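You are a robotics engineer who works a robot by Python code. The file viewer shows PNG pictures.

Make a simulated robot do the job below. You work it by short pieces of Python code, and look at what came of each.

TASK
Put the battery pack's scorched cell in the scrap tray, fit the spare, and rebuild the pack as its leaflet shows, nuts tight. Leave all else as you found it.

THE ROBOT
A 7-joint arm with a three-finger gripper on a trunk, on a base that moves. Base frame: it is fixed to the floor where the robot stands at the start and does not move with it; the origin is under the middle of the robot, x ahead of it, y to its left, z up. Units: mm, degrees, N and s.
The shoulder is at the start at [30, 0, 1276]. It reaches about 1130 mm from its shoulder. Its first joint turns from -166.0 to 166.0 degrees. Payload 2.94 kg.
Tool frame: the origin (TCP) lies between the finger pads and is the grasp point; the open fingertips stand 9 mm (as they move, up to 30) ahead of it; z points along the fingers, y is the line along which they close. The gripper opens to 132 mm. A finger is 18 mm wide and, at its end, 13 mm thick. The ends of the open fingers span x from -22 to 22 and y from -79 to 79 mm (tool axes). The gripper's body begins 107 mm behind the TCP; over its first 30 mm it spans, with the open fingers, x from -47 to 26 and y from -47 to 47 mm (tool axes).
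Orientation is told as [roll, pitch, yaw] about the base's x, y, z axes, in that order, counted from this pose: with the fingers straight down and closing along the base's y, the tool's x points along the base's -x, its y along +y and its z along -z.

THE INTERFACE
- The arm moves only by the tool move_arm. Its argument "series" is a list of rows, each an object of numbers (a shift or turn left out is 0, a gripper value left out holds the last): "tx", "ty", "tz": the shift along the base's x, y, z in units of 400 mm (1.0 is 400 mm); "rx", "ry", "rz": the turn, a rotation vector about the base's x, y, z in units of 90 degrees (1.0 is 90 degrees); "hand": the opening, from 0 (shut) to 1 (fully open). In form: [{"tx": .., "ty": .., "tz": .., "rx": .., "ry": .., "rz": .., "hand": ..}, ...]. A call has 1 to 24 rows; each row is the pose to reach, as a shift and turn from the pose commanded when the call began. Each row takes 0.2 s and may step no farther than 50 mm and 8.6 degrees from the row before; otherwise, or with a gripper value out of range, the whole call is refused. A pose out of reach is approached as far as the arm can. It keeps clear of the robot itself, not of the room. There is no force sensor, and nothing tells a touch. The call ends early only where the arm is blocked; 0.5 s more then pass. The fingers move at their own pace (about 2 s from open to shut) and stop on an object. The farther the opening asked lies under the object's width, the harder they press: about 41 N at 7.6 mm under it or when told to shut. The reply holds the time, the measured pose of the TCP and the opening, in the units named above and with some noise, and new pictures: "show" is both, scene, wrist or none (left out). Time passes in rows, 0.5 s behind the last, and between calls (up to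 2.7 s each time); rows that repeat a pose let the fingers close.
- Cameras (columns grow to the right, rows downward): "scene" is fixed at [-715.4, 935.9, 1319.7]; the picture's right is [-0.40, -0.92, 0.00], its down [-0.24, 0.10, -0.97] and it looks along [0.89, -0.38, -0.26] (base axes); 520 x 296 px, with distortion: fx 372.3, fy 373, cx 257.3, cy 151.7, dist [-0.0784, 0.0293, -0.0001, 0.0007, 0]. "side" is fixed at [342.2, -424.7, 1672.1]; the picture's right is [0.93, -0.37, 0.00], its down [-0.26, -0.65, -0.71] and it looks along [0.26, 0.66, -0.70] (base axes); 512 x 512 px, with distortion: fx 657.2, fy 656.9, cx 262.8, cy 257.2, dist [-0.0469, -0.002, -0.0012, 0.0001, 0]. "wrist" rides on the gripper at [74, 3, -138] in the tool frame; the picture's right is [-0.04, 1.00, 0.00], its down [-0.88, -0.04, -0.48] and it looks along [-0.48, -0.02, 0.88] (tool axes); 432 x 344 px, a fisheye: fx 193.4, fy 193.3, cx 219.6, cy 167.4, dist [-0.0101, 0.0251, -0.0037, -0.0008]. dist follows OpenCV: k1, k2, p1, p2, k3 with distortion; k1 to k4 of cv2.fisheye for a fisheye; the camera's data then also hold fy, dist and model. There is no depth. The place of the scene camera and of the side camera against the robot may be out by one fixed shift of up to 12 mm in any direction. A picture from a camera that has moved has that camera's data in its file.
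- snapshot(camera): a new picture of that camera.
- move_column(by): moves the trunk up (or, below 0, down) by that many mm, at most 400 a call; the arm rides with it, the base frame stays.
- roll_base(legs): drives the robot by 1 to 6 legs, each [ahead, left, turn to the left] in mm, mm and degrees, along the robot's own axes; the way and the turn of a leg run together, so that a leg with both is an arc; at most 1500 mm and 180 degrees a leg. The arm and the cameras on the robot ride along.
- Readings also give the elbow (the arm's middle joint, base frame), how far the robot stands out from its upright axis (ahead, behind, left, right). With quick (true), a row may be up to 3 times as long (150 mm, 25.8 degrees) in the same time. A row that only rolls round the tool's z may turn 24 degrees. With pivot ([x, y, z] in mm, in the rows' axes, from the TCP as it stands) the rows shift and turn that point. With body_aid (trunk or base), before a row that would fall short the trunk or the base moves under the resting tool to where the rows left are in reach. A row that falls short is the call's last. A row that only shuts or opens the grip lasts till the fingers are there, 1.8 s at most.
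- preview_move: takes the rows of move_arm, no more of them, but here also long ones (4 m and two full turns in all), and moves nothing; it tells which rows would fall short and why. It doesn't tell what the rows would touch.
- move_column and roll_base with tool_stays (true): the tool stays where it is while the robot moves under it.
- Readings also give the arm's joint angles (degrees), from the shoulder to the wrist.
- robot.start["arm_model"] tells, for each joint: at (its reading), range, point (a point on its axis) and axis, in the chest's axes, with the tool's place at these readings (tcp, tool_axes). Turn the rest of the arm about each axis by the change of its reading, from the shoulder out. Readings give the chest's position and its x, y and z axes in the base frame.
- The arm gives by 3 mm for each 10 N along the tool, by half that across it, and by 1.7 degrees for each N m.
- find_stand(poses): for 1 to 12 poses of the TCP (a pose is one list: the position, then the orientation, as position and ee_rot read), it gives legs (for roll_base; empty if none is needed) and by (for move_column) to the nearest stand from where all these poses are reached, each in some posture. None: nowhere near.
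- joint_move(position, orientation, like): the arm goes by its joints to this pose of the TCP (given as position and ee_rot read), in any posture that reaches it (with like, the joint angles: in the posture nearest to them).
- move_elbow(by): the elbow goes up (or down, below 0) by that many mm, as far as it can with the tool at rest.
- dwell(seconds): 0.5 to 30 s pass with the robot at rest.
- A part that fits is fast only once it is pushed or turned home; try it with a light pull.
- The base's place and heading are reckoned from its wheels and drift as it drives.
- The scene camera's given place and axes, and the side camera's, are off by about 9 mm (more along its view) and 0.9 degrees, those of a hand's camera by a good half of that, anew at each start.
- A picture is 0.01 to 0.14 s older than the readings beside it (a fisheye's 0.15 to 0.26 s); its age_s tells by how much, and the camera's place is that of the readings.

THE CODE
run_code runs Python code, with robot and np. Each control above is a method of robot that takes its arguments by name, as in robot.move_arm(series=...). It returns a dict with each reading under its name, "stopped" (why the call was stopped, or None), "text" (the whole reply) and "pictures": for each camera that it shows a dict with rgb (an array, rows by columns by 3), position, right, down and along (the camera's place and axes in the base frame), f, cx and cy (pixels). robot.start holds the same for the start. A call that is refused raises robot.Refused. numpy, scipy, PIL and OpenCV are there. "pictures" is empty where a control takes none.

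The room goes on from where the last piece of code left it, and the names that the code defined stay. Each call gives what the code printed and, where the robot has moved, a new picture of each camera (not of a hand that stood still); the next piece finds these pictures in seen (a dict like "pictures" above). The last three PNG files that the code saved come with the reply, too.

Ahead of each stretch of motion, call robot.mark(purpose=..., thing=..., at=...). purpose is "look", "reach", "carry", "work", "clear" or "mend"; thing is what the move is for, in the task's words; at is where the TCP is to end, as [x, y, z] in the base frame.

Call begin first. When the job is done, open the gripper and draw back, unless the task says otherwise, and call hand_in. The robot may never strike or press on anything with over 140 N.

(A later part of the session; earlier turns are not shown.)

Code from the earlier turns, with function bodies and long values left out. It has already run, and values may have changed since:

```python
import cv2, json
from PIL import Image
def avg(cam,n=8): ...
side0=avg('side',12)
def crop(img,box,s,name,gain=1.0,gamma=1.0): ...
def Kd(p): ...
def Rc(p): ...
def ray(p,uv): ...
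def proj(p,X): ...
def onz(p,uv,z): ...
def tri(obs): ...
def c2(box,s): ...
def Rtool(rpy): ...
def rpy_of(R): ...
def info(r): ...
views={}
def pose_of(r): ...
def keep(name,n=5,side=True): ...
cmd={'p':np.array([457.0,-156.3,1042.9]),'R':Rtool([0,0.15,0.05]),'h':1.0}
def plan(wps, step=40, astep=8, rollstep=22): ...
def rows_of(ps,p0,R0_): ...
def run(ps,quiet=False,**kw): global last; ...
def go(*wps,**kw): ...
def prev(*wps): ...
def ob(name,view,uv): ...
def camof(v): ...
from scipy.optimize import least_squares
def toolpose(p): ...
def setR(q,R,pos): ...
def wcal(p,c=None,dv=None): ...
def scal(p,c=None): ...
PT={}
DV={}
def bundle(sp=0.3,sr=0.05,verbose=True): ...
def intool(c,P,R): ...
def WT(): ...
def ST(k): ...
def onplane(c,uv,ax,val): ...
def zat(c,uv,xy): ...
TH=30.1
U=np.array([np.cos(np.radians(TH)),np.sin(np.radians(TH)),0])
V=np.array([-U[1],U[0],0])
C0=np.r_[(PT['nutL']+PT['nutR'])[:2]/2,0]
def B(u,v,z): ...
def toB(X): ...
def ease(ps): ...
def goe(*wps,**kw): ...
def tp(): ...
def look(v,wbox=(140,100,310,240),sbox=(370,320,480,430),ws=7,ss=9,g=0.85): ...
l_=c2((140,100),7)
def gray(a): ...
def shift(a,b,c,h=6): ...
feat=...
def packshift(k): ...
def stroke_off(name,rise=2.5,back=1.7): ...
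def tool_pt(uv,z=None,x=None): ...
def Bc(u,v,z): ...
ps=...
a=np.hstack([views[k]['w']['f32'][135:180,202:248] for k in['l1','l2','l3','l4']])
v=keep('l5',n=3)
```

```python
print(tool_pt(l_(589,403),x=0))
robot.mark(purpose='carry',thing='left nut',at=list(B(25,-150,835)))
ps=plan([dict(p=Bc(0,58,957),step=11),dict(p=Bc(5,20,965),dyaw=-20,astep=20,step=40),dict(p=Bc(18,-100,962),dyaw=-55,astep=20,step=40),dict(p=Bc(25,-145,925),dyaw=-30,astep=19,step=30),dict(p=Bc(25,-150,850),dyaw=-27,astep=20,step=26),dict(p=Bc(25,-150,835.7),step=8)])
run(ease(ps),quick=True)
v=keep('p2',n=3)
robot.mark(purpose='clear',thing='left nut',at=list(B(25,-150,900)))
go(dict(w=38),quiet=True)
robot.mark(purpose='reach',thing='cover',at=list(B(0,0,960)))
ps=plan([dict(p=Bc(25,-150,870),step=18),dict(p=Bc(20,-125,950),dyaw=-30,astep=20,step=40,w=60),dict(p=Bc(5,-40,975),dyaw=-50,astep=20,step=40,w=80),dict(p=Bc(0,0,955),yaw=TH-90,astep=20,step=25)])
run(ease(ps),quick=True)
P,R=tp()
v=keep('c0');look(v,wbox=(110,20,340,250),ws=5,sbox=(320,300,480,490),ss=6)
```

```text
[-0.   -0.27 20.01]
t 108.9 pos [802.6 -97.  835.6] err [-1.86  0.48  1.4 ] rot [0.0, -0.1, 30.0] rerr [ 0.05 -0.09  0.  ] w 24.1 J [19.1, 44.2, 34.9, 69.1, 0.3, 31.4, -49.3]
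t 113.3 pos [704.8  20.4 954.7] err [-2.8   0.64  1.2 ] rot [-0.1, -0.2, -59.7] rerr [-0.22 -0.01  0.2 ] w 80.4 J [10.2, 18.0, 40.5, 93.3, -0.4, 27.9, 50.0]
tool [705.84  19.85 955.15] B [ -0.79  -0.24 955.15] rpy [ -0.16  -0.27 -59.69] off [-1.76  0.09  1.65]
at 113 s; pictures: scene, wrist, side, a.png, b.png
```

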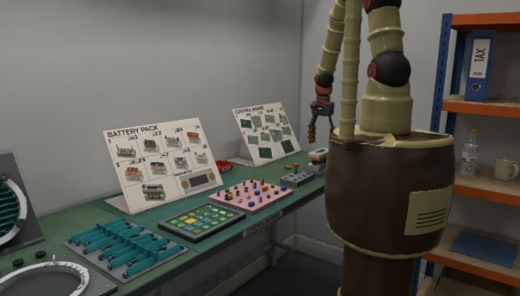

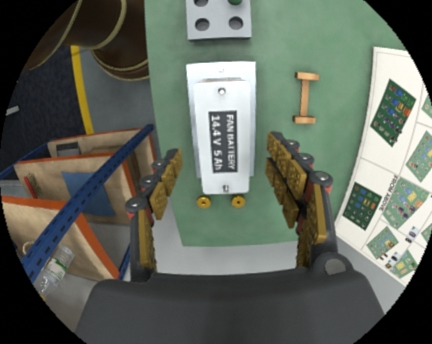

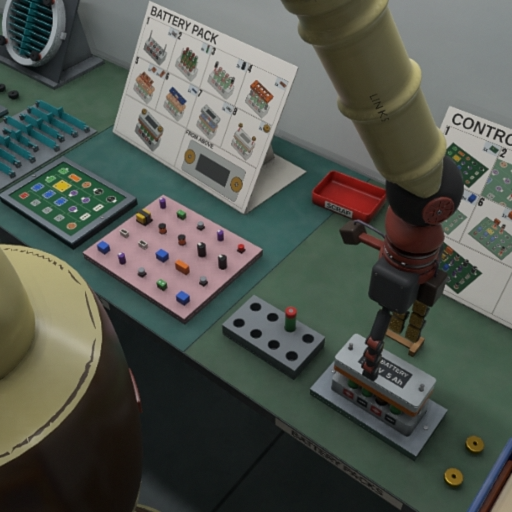

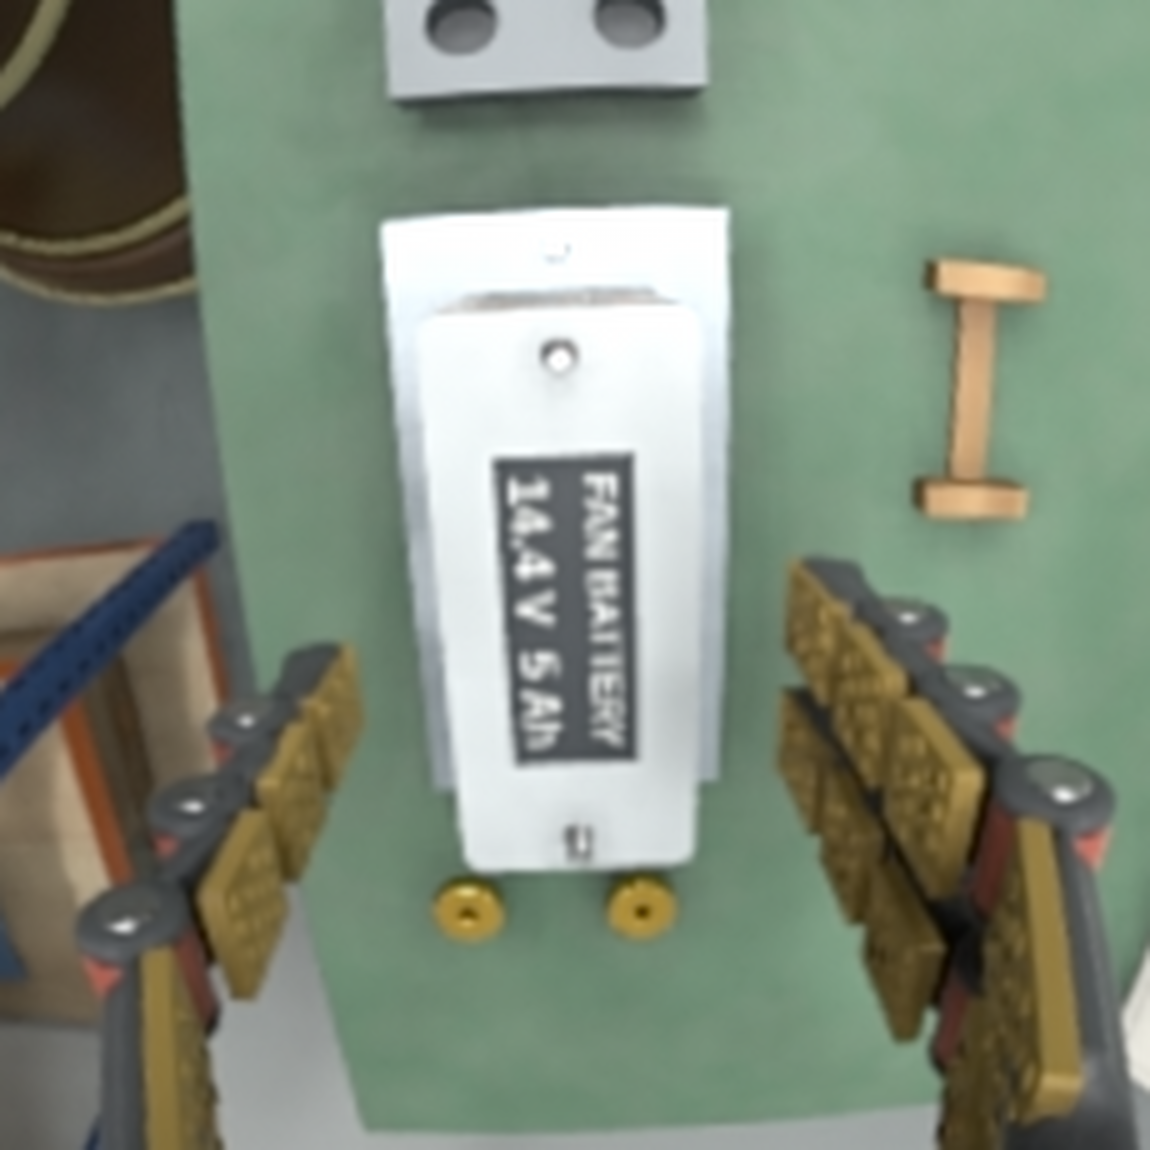

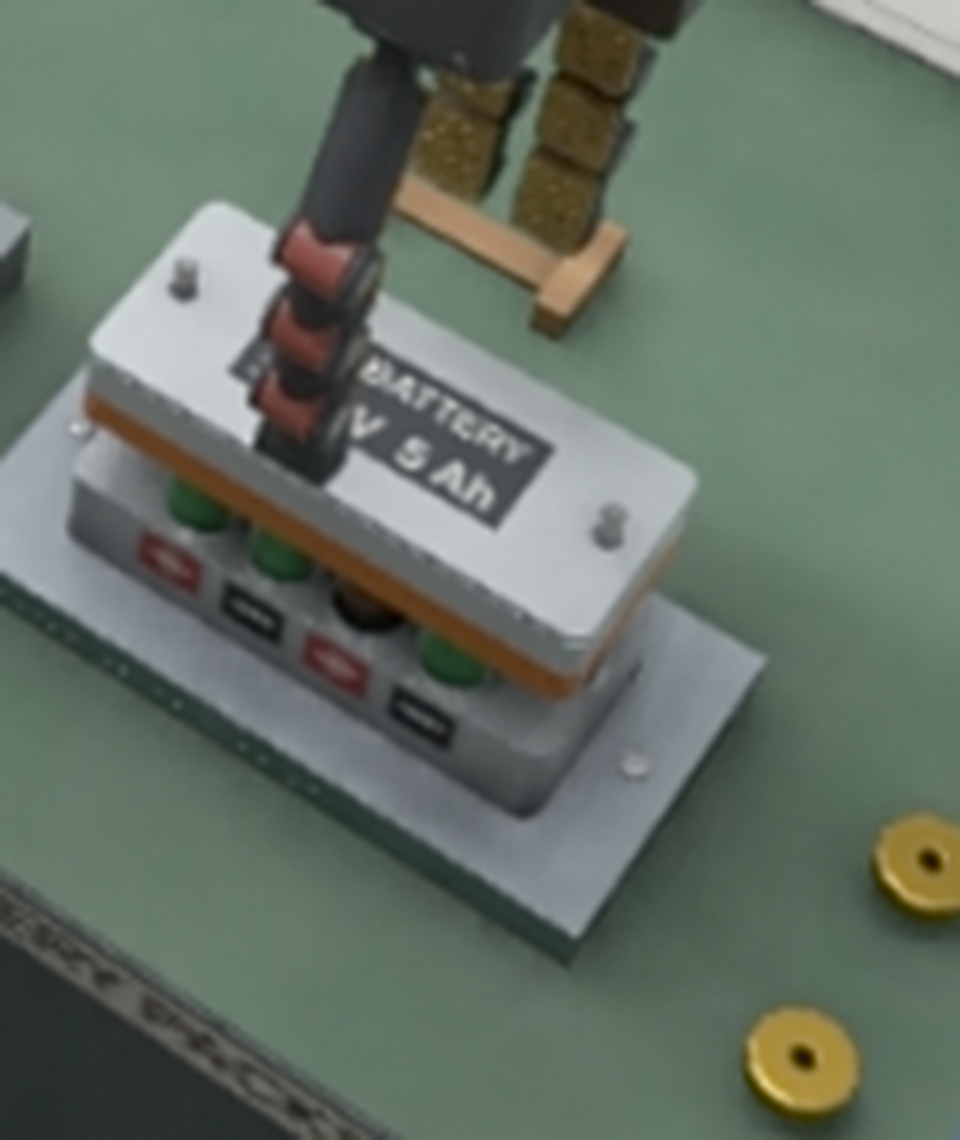

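```python
cw=c2((110,20),5);cs=c2((320,300),6)
for n,uv in dict(h14=cw(461,22),h24=cw(629,17),rackFR=cw(391,97),rackBR=cw(707,85),plFL=cw(382,222),plBL=cw(729,208),plFR=cw(435,790),plBR=cw(719,779),rsFL=cw(940,260),rsBL=cw(1046,270),rsFR=cw(927,519),rsBR=cw(1027,518)).items(): ob(n,'c0',uv)
ob('parkR','c0',cw(467,914));ob('parkL','c0',cw(642,912));ob('parkR','side',cs(802,1057));ob('parkL','side',cs(930,860))
bundle(sp=0.6,sr=0.1,verbose=False)
SC=scal(side0)
def Wv(k): return wcal(views[k]['w'],dv=DV.get(k))
W=Wv('c0')
print('parks',toB(PT['parkR']),toB(PT['parkL']),toB(PT['nutL']),toB(PT['nutR']))
print('cover edges',toB(onz(W,[cw(420,340),cw(700,330),cw(464,850),cw(695,850),cw(560,308),cw(580,869)],895.2)))
print('studs',toB(onz(W,[cw(559,358),cw(579,850)],906)),toB(onz(SC,[cs(183,288),cs(608,535)],895.2)))
def onu(c,uv,u):
    d=ray(c,uv);t=(u-(c['position']-C0)@U)/(d@U);return toB(c['position']+t*d)
def onv(c,uv,vv):
    d=ray(c,uv);t=(vv-(c['position']-C0)@V)/(d@V);return toB(c['position']+t*d)
# front-face profile in the side picture
g=side0['f32']
for vv in(-50,48):
    print(vv,[(z,g[tuple(np.round(proj(SC,B(-29.5,vv,z))[::-1]).astype(int))].round().astype(int).tolist()) for z in range(898,810,-3)])
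im=cv2.warpPerspective(g,np.eye(3),(512,512))
def face(c,img,u,s=8,vr=(80,-80),zr=(915,805)):
    vs=np.arange(vr[0],vr[1],-1/s);zs=np.arange(zr[0],zr[1],-1/s);VV,ZZ=np.meshgrid(vs,zs)
    X=C0+u*U+VV[...,None]*V+ZZ[...,None]*np.array([0,0,1.]);q=proj(c,X.reshape(-1,3)).reshape(*VV.shape,2).astype(np.float32)
    o=np.clip(cv2.remap(img.astype(np.float32),q[...,0],q[...,1],cv2.INTER_CUBIC),0,255);o=(255*(o/255)**0.75).astype(np.uint8)
    for z in range(int(zr[1]//10*10+10),int(zr[0]),10):
        y=int((zr[0]-z)*s);cv2.line(o,(0,y),(25,y),(255,255,0),1);cv2.line(o,(o.shape[1]//2-8,y),(o.shape[1]//2+8,y),(255,255,0),1);cv2.putText(o,str(z),(28,y+4),0,0.45,(255,255,0),1)
    return o
Image.fromarray(face(SC,g,-30)).save('c.png')
```

```text
w [ 2.01 -2.95 -1.47  0.15 -0.19  0.3 ] [0.85 0.72 3.97 0.09 0.13 0.2 ]
s [ -4.79  -0.45 -14.95  -0.36  -0.32  -0.12] [3.52 2.8  4.87 0.15 0.17 0.22]
c0 rms 0.23 [-0.49  0.85 -0.16  0.02  0.07  0.  ] [('rsFR', [-0.5, -0.7])]
v1 rms 0.26 [ 0.2   0.05  0.59  0.09 -0.06 -0.04] []
v2 rms 0.21 [-0.17  0.03 -1.27 -0.03  0.01 -0.03] []
v3 rms 0.18 [ 0.32 -1.13  0.48 -0.07 -0.01 -0.02] []
v5 rms 0.15 [ 0.13  0.05  0.09  0.02 -0.04  0.08] []
side rms 0.22 None [('rsFR', [1.1, -0.2])]
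parks [ -42.52 -148.32  815.57] [  22.12 -149.46  815.95] [  0.05  57.31 907.66] [ -0.05 -58.25 908.31]
cover edges [[-28.62  61.35 895.2 ]
 [ 27.97  61.14 895.2 ]
 [-29.52 -62.75 895.2 ]
 [ 28.9  -65.26 895.2 ]
 [ -0.09  66.26 895.2 ]
 [ -0.43 -69.8  895.2 ]]
studs [[ -0.72  57.05 906.  ]
 [ -0.52 -56.17 906.  ]] [[ -0.61  57.35 895.2 ]
 [  0.12 -58.47 895.2 ]]
-50 [(898, [170, 176, 180]), (895, [129, 136, 138]), (892, [78, 84, 85]), (889, [62, 67, 68]), (886, [60, 64, 63]), (883, [64, 62, 58]), (880, [64, 54, 45]), (877, [59, 40, 25]), (874, [61, 33, 13]), (871, [56, 36, 18]), (868, [39, 29, 16]), (865, [28, 33, 24]), (862, [24, 31, 26]), (859, [29, 34, 32]), (856, [37, 41, 40]), (853, [53, 57, 57]), (850, [59, 63, 64]), (847, [67, 71, 72]), (844, [64, 68, 69]), (841, [57, 62, 62]), (838, [53, 57, 57]), (835, [52, 57, 57]), (832, [51, 55, 55]), (829, [46, 50, 50]), (826, [41, 45, 45]), (823, [38, 40, 41]), (820, [34, 38, 40]), (817, [55, 59, 62]), (814, [82, 88, 92]), (811, [87, 93, 98])]
48 [(898, [173, 179, 182]), (895, [124, 130, 132]), (892, [67, 72, 73]), (889, [65, 70, 70]), (886, [64, 70, 69]), (883, [69, 68, 64]), (880, [70, 60, 52]), (877, [64, 38, 21]), (874, [66, 37, 16]), (871, [64, 43, 30]), (868, [68, 56, 49]), (865, [65, 61, 59]), (862, [67, 70, 70]), (859, [67, 70, 70]), (856, [69, 72, 72]), (853, [75, 79, 80]), (850, [78, 82, 82]), (847, [88, 92, 93]), (844, [80, 84, 86]), (841, [61, 65, 67]), (838, [55, 60, 61]), (835, [55, 59, 60]), (832, [52, 56, 57]), (829, [50, 54, 55]), (826, [48, 51, 52]), (823, [45, 49, 50]), (820, [40, 44, 46]), (817, [38, 42, 45]), (814, [94, 100, 106]), (811, [93, 99, 106])]
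at 113 s; pictures: c.png
```

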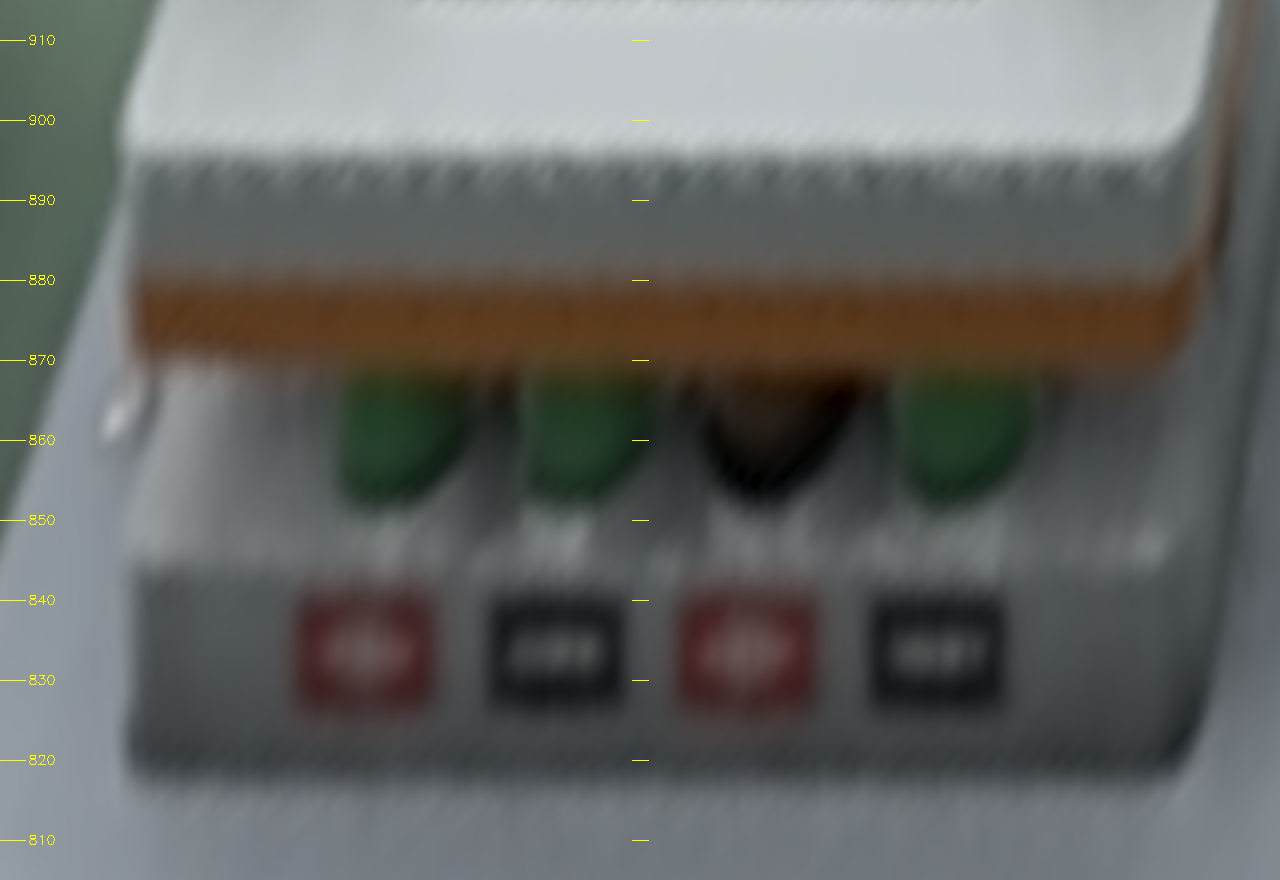

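```python
OFF=np.array([-1.7,0.7,1.5])
robot.mark(purpose='reach',thing='cover',at=list(B(0,0,911.5)))
goe(dict(p=Bc(-0.3,-0.6,911.5),w=72,step=22))
v=keep('c1',n=4)
go(dict(w=48))
v=keep('c2',n=4)
robot.mark(purpose='carry',thing='cover',at=list(B(120,-125,818)))
goe(dict(d=[0,0,8],n=2),dict(d=[0,0,27],n=3))
v=keep('c3');look(v,wbox=(110,20,340,250),ws=5,sbox=(320,300,480,490),ss=6)
crop(views['c2']['w']['f32'],(110,20,340,250),5,'c.png',1.0,1)
```

```text
t 114.5 pos [707.6  20.2 911.4] err [-0.54  1.11  1.4 ] rot [-0.2, -0.2, -59.7] rerr [-0.27  0.07  0.2 ] w 72.4 J [10.3, 22.5, 42.1, 90.8, -0.5, 24.3, 49.9]
t 115.7 pos [706.2  18.5 911.2] err [-1.94 -0.59  1.2 ] rot [-0.2, -0.1, -59.7] rerr [-0.19  0.12  0.2 ] w 57.6 J [10.3, 22.5, 42.1, 90.8, -0.5, 24.4, 50.0]
t 117.6 pos [705.4  19.3 948.2] err [-2.74  0.21  3.2 ] rot [-0.2, -0.1, -59.7] rerr [-0.19  0.12  0.2 ] w 57.6 J [10.3, 20.0, 38.5, 94.3, -0.5, 26.9, 49.9]
at 118 s; pictures: scene, wrist, side, a.png, b.png, c.png
```

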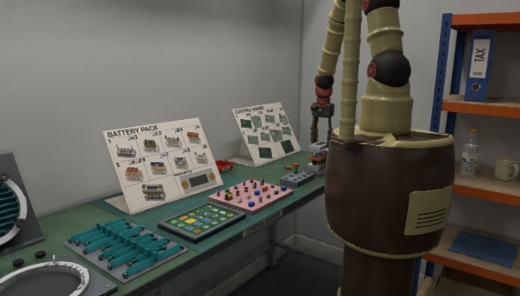

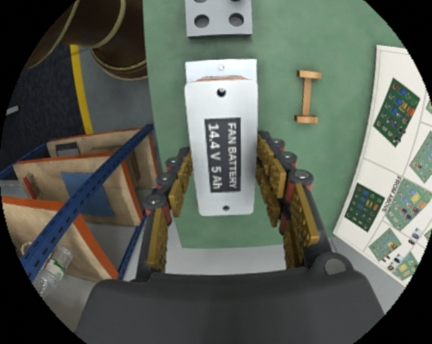

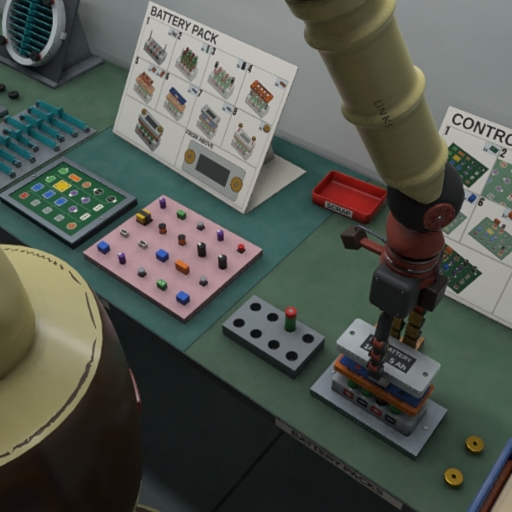

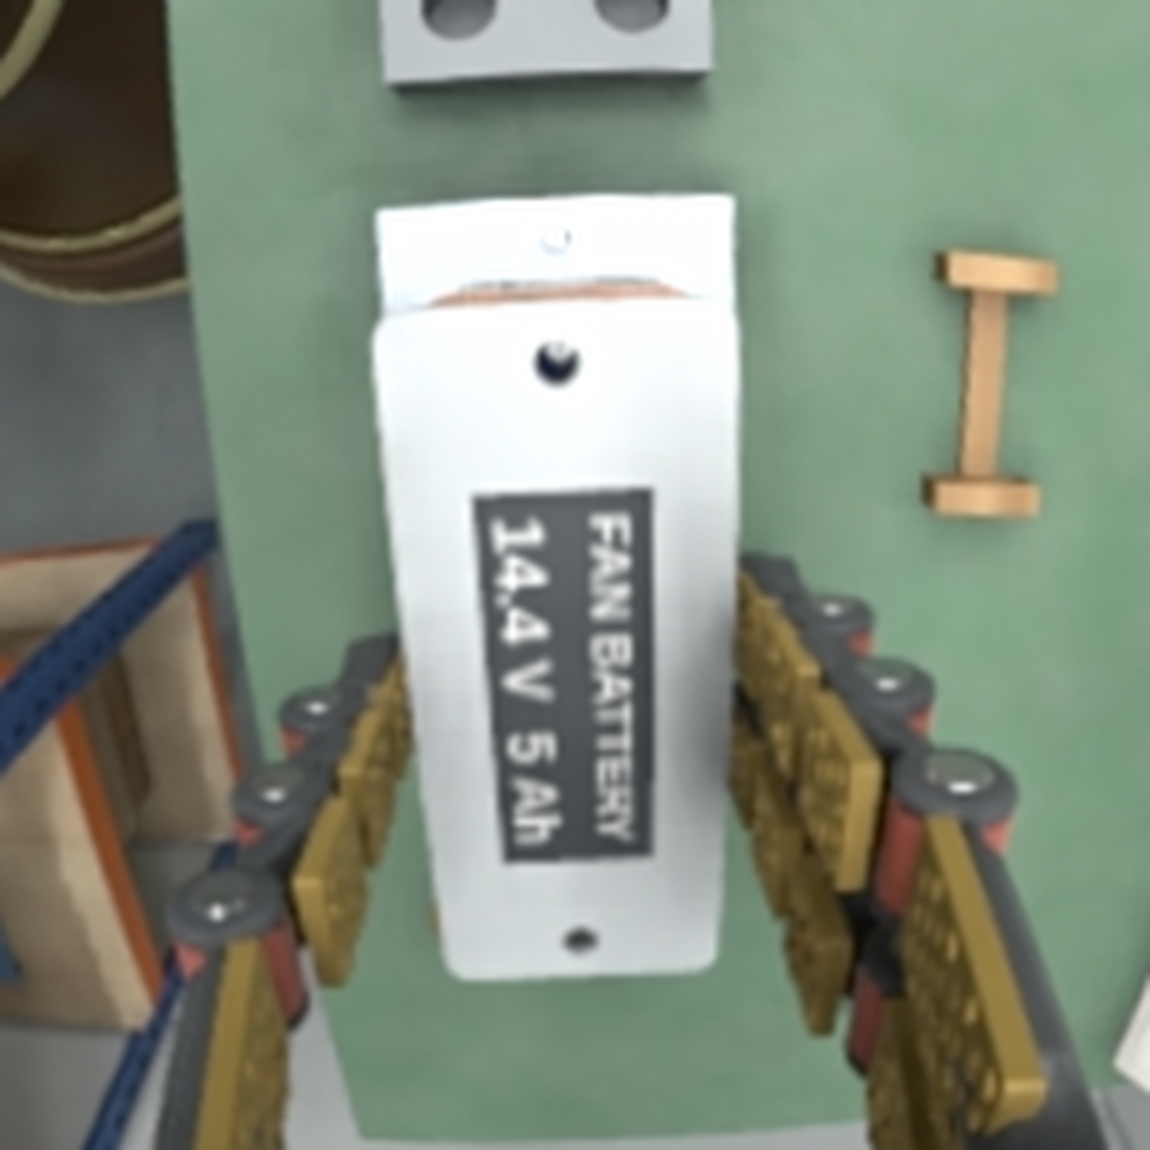

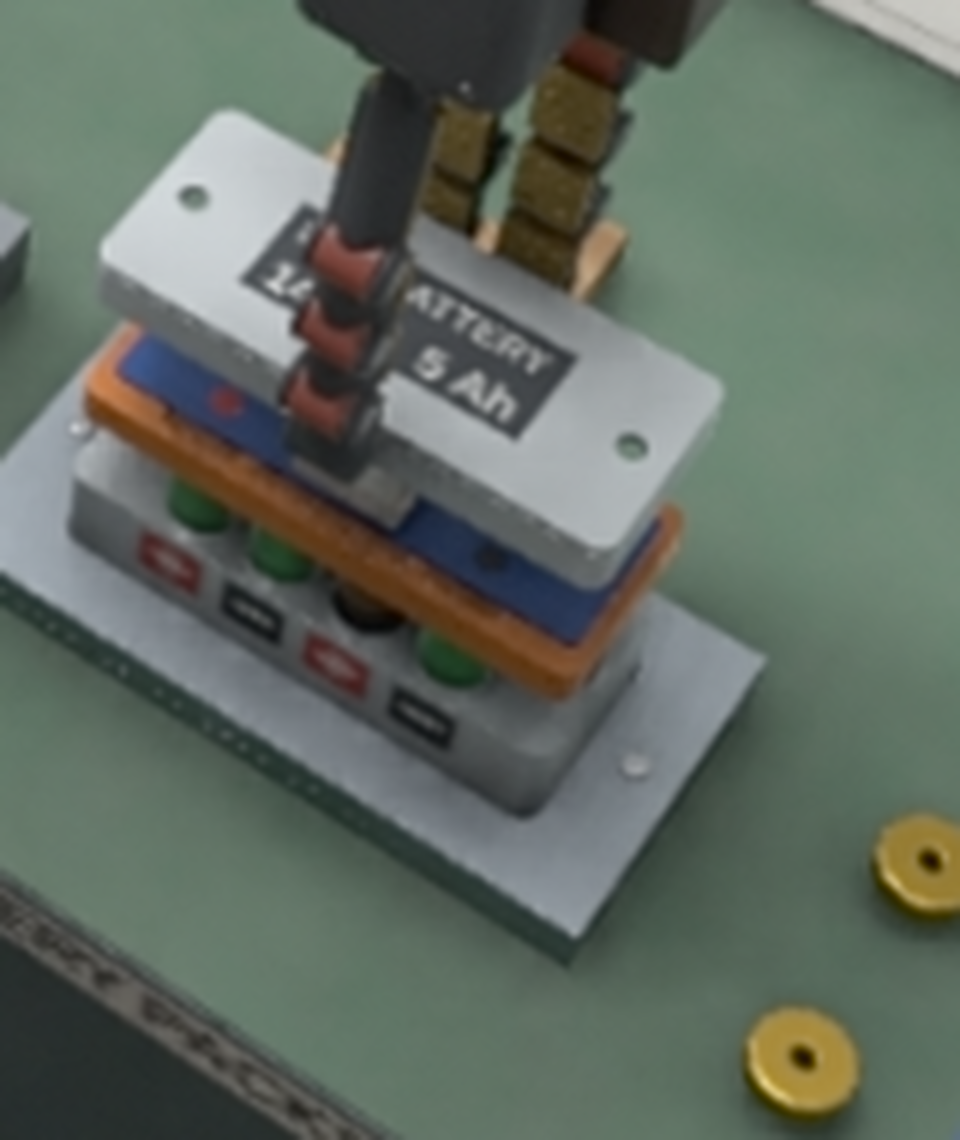

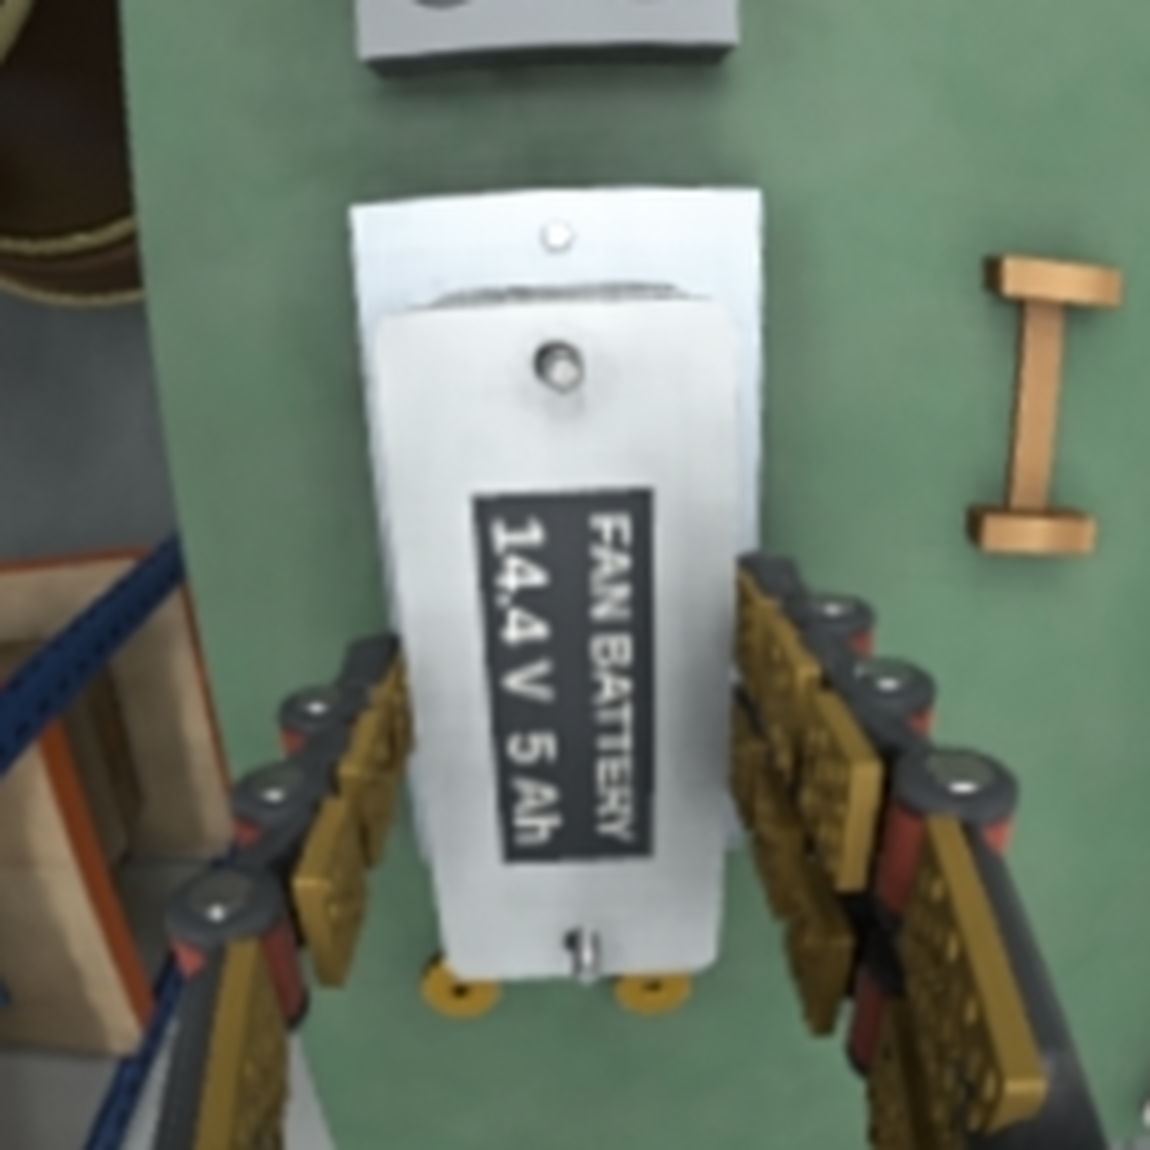

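```python
goe(dict(p=Bc(40,-40,952),step=30),dict(p=Bc(110,-118,915),step=40),dict(p=Bc(120,-125,848),step=35),dict(p=Bc(120,-125,832.5),step=8))
v=keep('c4',n=4)
robot.mark(purpose='clear',thing='cover',at=list(B(120,-125,880)))
go(dict(w=72),quiet=True)
v=keep('c5',n=4)
robot.mark(purpose='reach',thing='board',at=list(B(0,0,950)))
goe(dict(p=Bc(120,-125,870),step=20),dict(p=Bc(90,-95,950),step=45),dict(p=Bc(20,-20,965),step=45),dict(p=Bc(0,0,950),step=30))
v=keep('b0',n=8);look(v,wbox=(150,50,300,220),ws=7,sbox=(320,320,450,440),ss=8,g=1)
```

```text
t 120.1 pos [873.2 -29.2 830.7] err [-1.41 -0.99 -0.3 ] rot [0.1, 0.0, -59.7] rerr [ 0.05 -0.09  0.2 ] w 57.6 J [11.9, 51.7, 29.0, 62.3, 0.2, 36.5, 47.7]
t 123.8 pos [706.6  19.6 951. ] err [-1.5  -0.16  2.5 ] rot [0.0, 0.0, -59.7] rerr [-0.   0.   0.2] w 72.1 J [10.3, 19.4, 39.0, 94.1, 0.3, 27.2, 49.2]
at 124 s; pictures: scene, wrist, side, a.png, b.png
```

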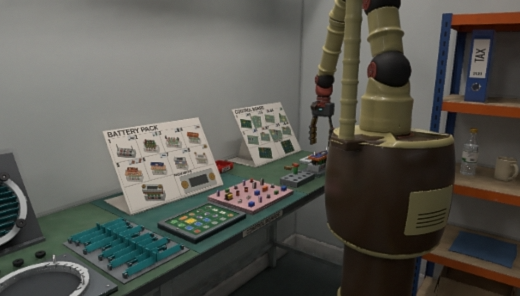

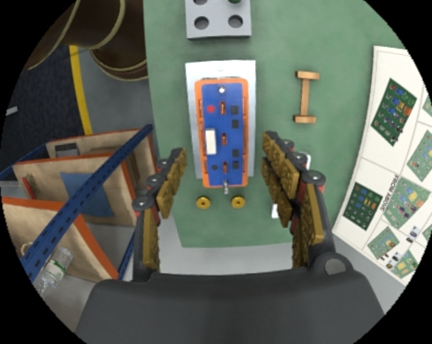

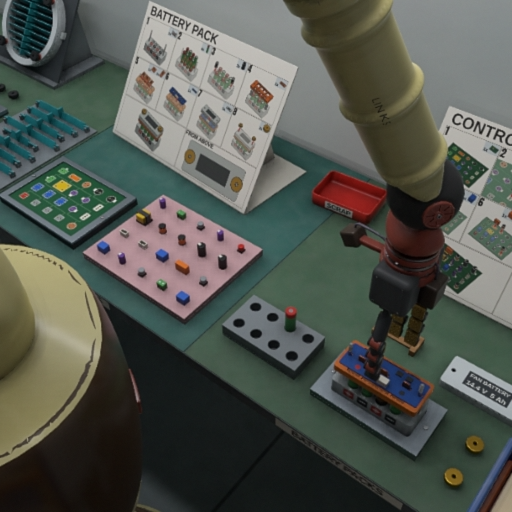

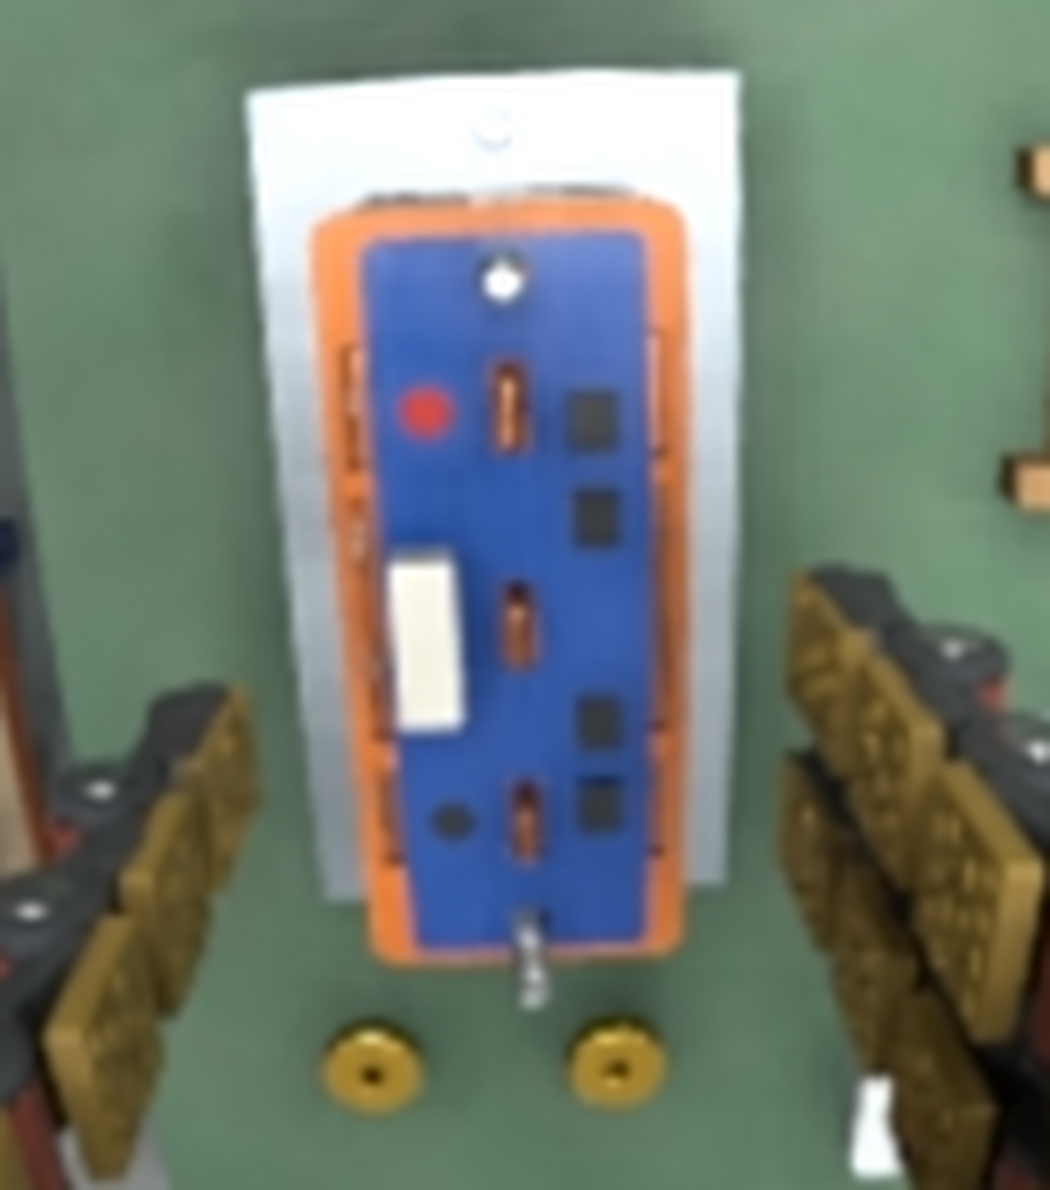

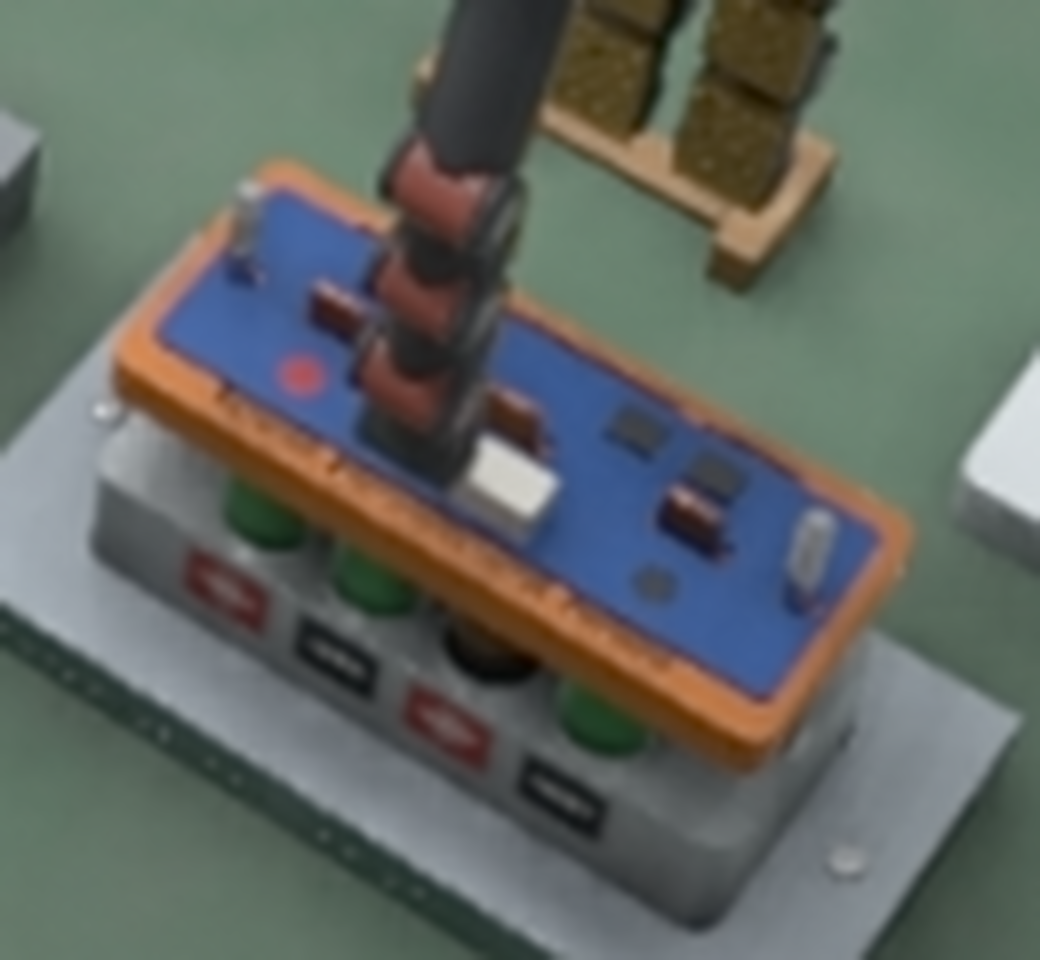

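```python
bw=c2((150,50),7);bs=c2((320,320),8)
def pnp(k,pairs,sp=1.0,sr=0.3):
    p=views[k]['w'];X=np.array([PT[n] if isinstance(n,str) else n for n,_ in pairs]);uv=np.array([u for _,u in pairs])
    s=least_squares(lambda d:np.r_[((proj(wcal(p,dv=d),X)-uv)/0.25).ravel(),d[:3]/sp,d[3:]/sr],np.zeros(6))
    DV[k]=s.x;print(k,'dv',s.x,'res',np.abs(s.fun[:-6]).max()*0.25);return Wv(k)
W=pnp('b0',[('plFL',bw(247,93)),('plBL',bw(741,72)),('plFR',bw(326,900)),('plBR',bw(724,884)),('parkR',bw(372,1073)),('parkL',bw(617,1069))])
for n,a,b in [('bFL',bw(364,242),bs(158,333)),('bBL',bw(645,231),bs(276,186)),('bFR',bw(416,950),bs(762,698)),('bBR',bw(642,942),bs(880,536)),('red',bw(427,412),bs(302,375)),('blk',bw(453,821),bs(655,583)),
   ('chip3',bw(598,722),bs(640,431)),('chip4',bw(599,805),bs(714,475)),('plugFR',bw(400,730),bs(528,523)),('plugBR',bw(465,727),bs(560,483)),('plugBL',bw(455,560),bs(487,435)),('studL',bw(502,281),bs(250,191)),('studR',bw(534,998),bs(817,520))]:
    X,e=tri([(W,a),(SC,b)]);print(n,toB(X),e)
print('plug',toB(onz(W,[bw(390,563),bw(455,560),bw(400,730),bw(465,727)],888)))
print('holder',toB(onz(W,[bw(312,260),bw(688,250),bw(371,930),bw(683,925),bw(500,200),bw(600,960)],880)))
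Image.fromarray(face(SC,views['b0']['s']['f32'],-22,s=9,zr=(910,855))).save('c.png')
def top(c,img,z,s=8,vr=(80,-80),ur=(45,-45),gam=0.85,grid=True):
    vs=np.arange(vr[0],vr[1],-1/s);us=np.arange(ur[0],ur[1],-1/s);VV,UU=np.meshgrid(vs,us)
    X=C0+UU[...,None]*U+VV[...,None]*V+z*np.array([0,0,1.]);q=proj(c,X.reshape(-1,3)).reshape(*VV.shape,2).astype(np.float32)
    o=np.clip(cv2.remap(img.astype(np.float32),q[...,0],q[...,1],cv2.INTER_CUBIC),0,255);o=np.ascontiguousarray((255*(o/255)**gam).astype(np.uint8))
    if grid:
      for u in range(int(np.ceil(ur[1]/10)*10),int(ur[0])+1,10):
        for vv in range(int(np.ceil(vr[1]/10)*10),int(vr[0])+1,10):
            x,y=int((vr[0]-vv)*s),int((ur[0]-u)*s);cv2.circle(o,(x,y),1,(255,255,0),-1)
            if u==int(np.ceil(ur[1]/10)*10):cv2.putText(o,str(vv),(x-10,y-6),0,0.4,(255,255,0),1)
        cv2.putText(o,str(u),(2,y+4),0,0.4,(255,255,0),1)
    return o
Image.fromarray(np.vstack([top(W,views['b0']['w']['f32'],882),top(SC,views['b0']['s']['f32'],882)])).save('a.png')
```

```text
b0 dv [-0.6   0.88  1.09 -0.18 -0.13  0.15] res 0.39338340498346724
bFL [-20.82  61.65 880.19] [0.44, 0.34]
bBL [ 21.31  62.33 880.4 ] [0.26, 0.19]
bFR [-21.53 -63.97 881.99] [0.33, 0.31]
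bBR [ 20.51 -64.05 882.19] [0.23, 0.21]
red [-13.05  35.   881.59] [0.2, 0.15]
blk [-12.79 -37.42 881.89] [0.02, 0.02]
chip3 [ 12.92 -19.19 882.75] [0.24, 0.2]
chip4 [ 12.74 -34.59 883.19] [0.01, 0.01]
plugFR [-20.39 -15.58 889.38] [0.41, 0.34]
plugBR [ -9.69 -15.61 889.37] [0.33, 0.27]
plugBL [ -6.95   5.81 880.8 ] [4.35, 3.51]
studL [ -0.53  57.33 904.89] [0.0, 0.0]
studR [ -0.22 -58.27 905.93] [0.49, 0.43]
plug [[-19.76  12.26 888.  ]
 [ -9.59  12.25 888.  ]
 [-20.23 -16.61 888.  ]
 [ -9.5  -16.56 888.  ]]
holder [[-29.19  59.84 880.  ]
 [ 28.05  59.05 880.  ]
 [-29.51 -60.87 880.  ]
 [ 28.62 -62.34 880.  ]
 [ -0.23  67.47 880.  ]
 [ 13.06 -69.48 880.  ]]
at 124 s; pictures: c.png, a.png
```

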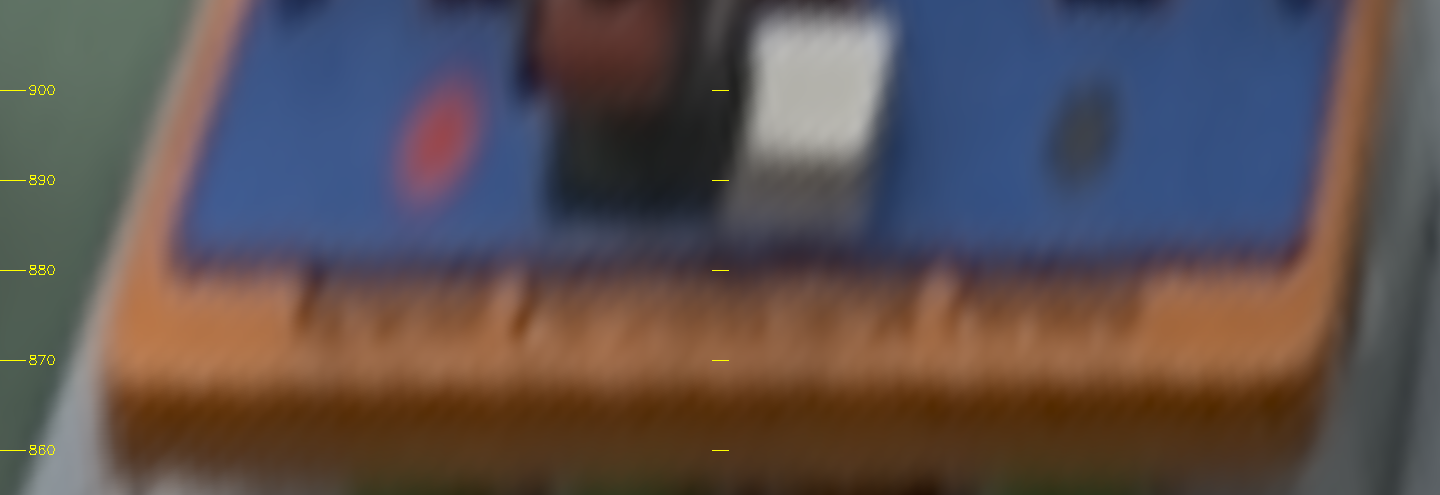

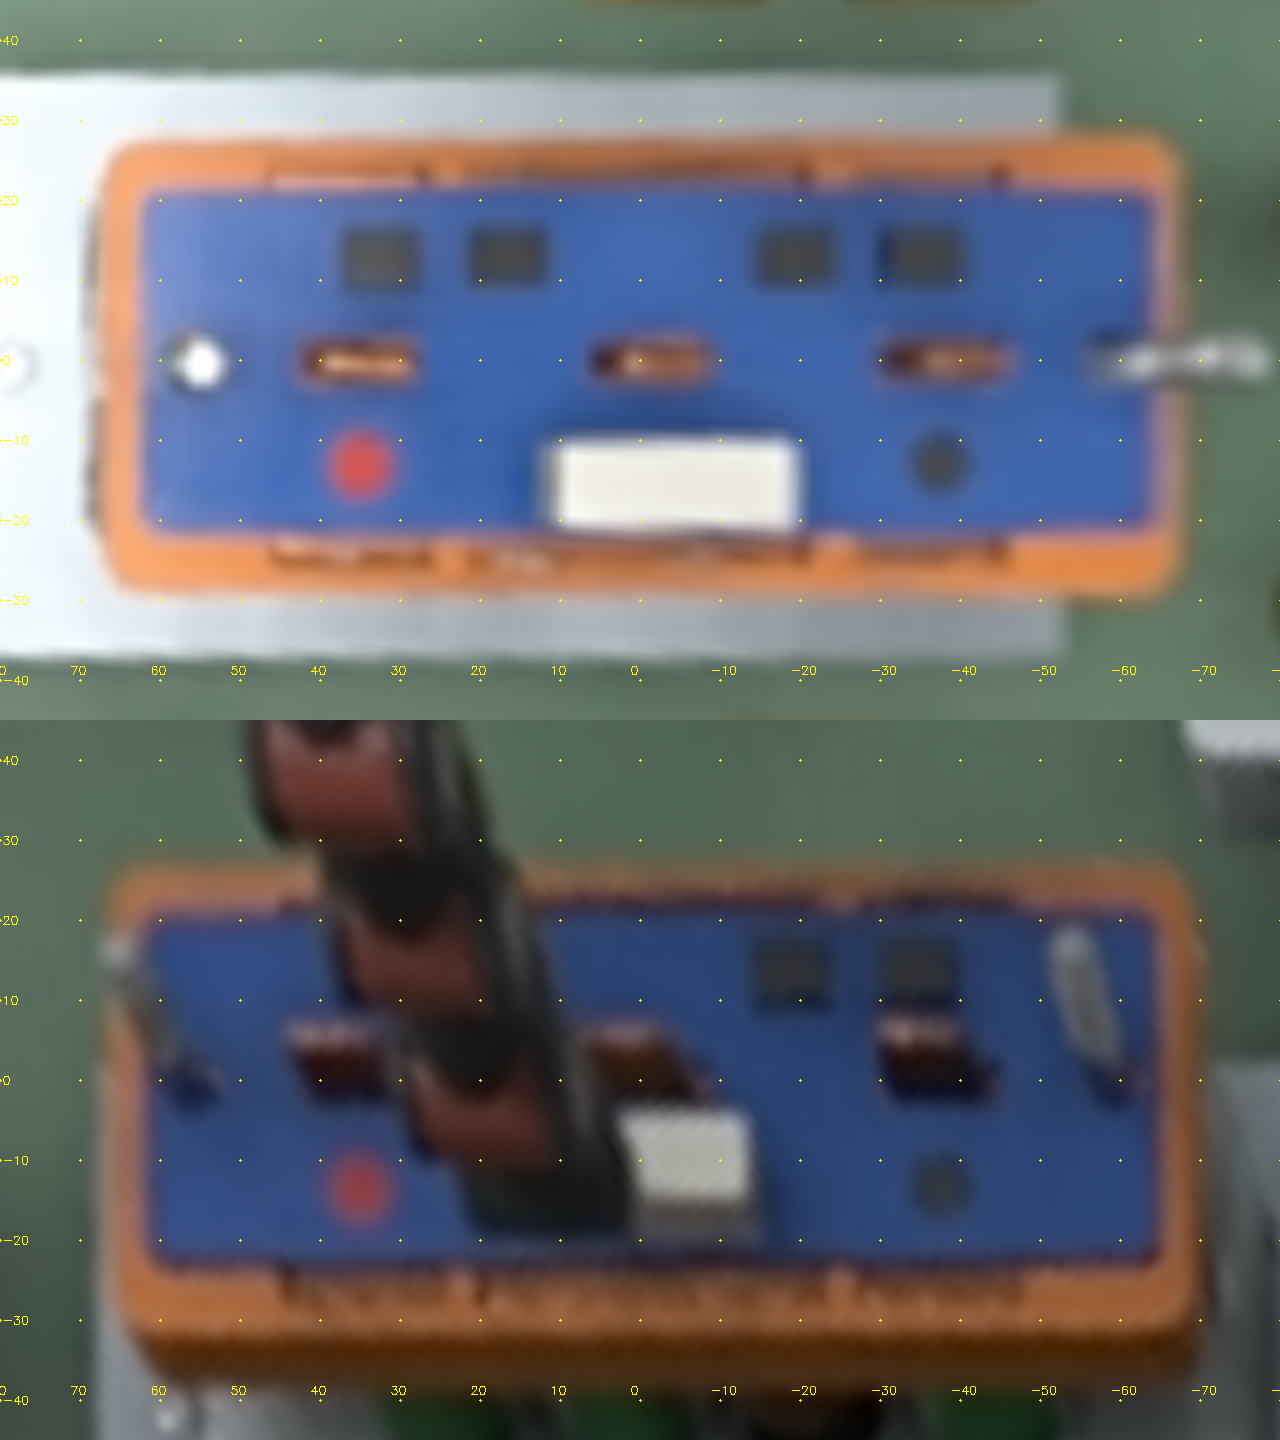

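```python
print([toB(PT[n]) for n in['rsFL','rsBL','rsFR','rsBR']])
robot.mark(purpose='reach',thing='board',at=list(B(-21.5,-1.2,912.5)))
run(ease(plan([dict(p=Bc(-21.5,-1.2,940),yaw=TH,w=33,astep=18),dict(p=Bc(-21.5,-1.2,924),step=10)])),quick=True)
v=keep('b1',n=6);look(v,wbox=(110,90,340,260),ws=6,sbox=(320,320,450,440),ss=8,g=1)
P,R=tp()
```

```text
[array([111.1 ,  78.3 , 814.51]), array([146.77,  77.92, 815.33]), array([111.26,  -1.31, 814.44]), array([146.56,  -0.73, 816.76])]
t 125.8 pos [686.9   7.9 923.8] err [-3.2  -0.04  1.3 ] rot [0.2, -0.1, 30.1] rerr [0.22 0.01 0.  ] w 32.6 J [12.2, 20.2, 41.2, 94.8, 0.5, 23.5, -42.7]
tool [688.31   7.82 922.99] B [-21.99  -1.86 922.99] rpy [ 0.06 -0.07 30.09] off [-1.79 -0.11  0.49]
at 126 s; pictures: scene, wrist, side, a.png, b.png
```

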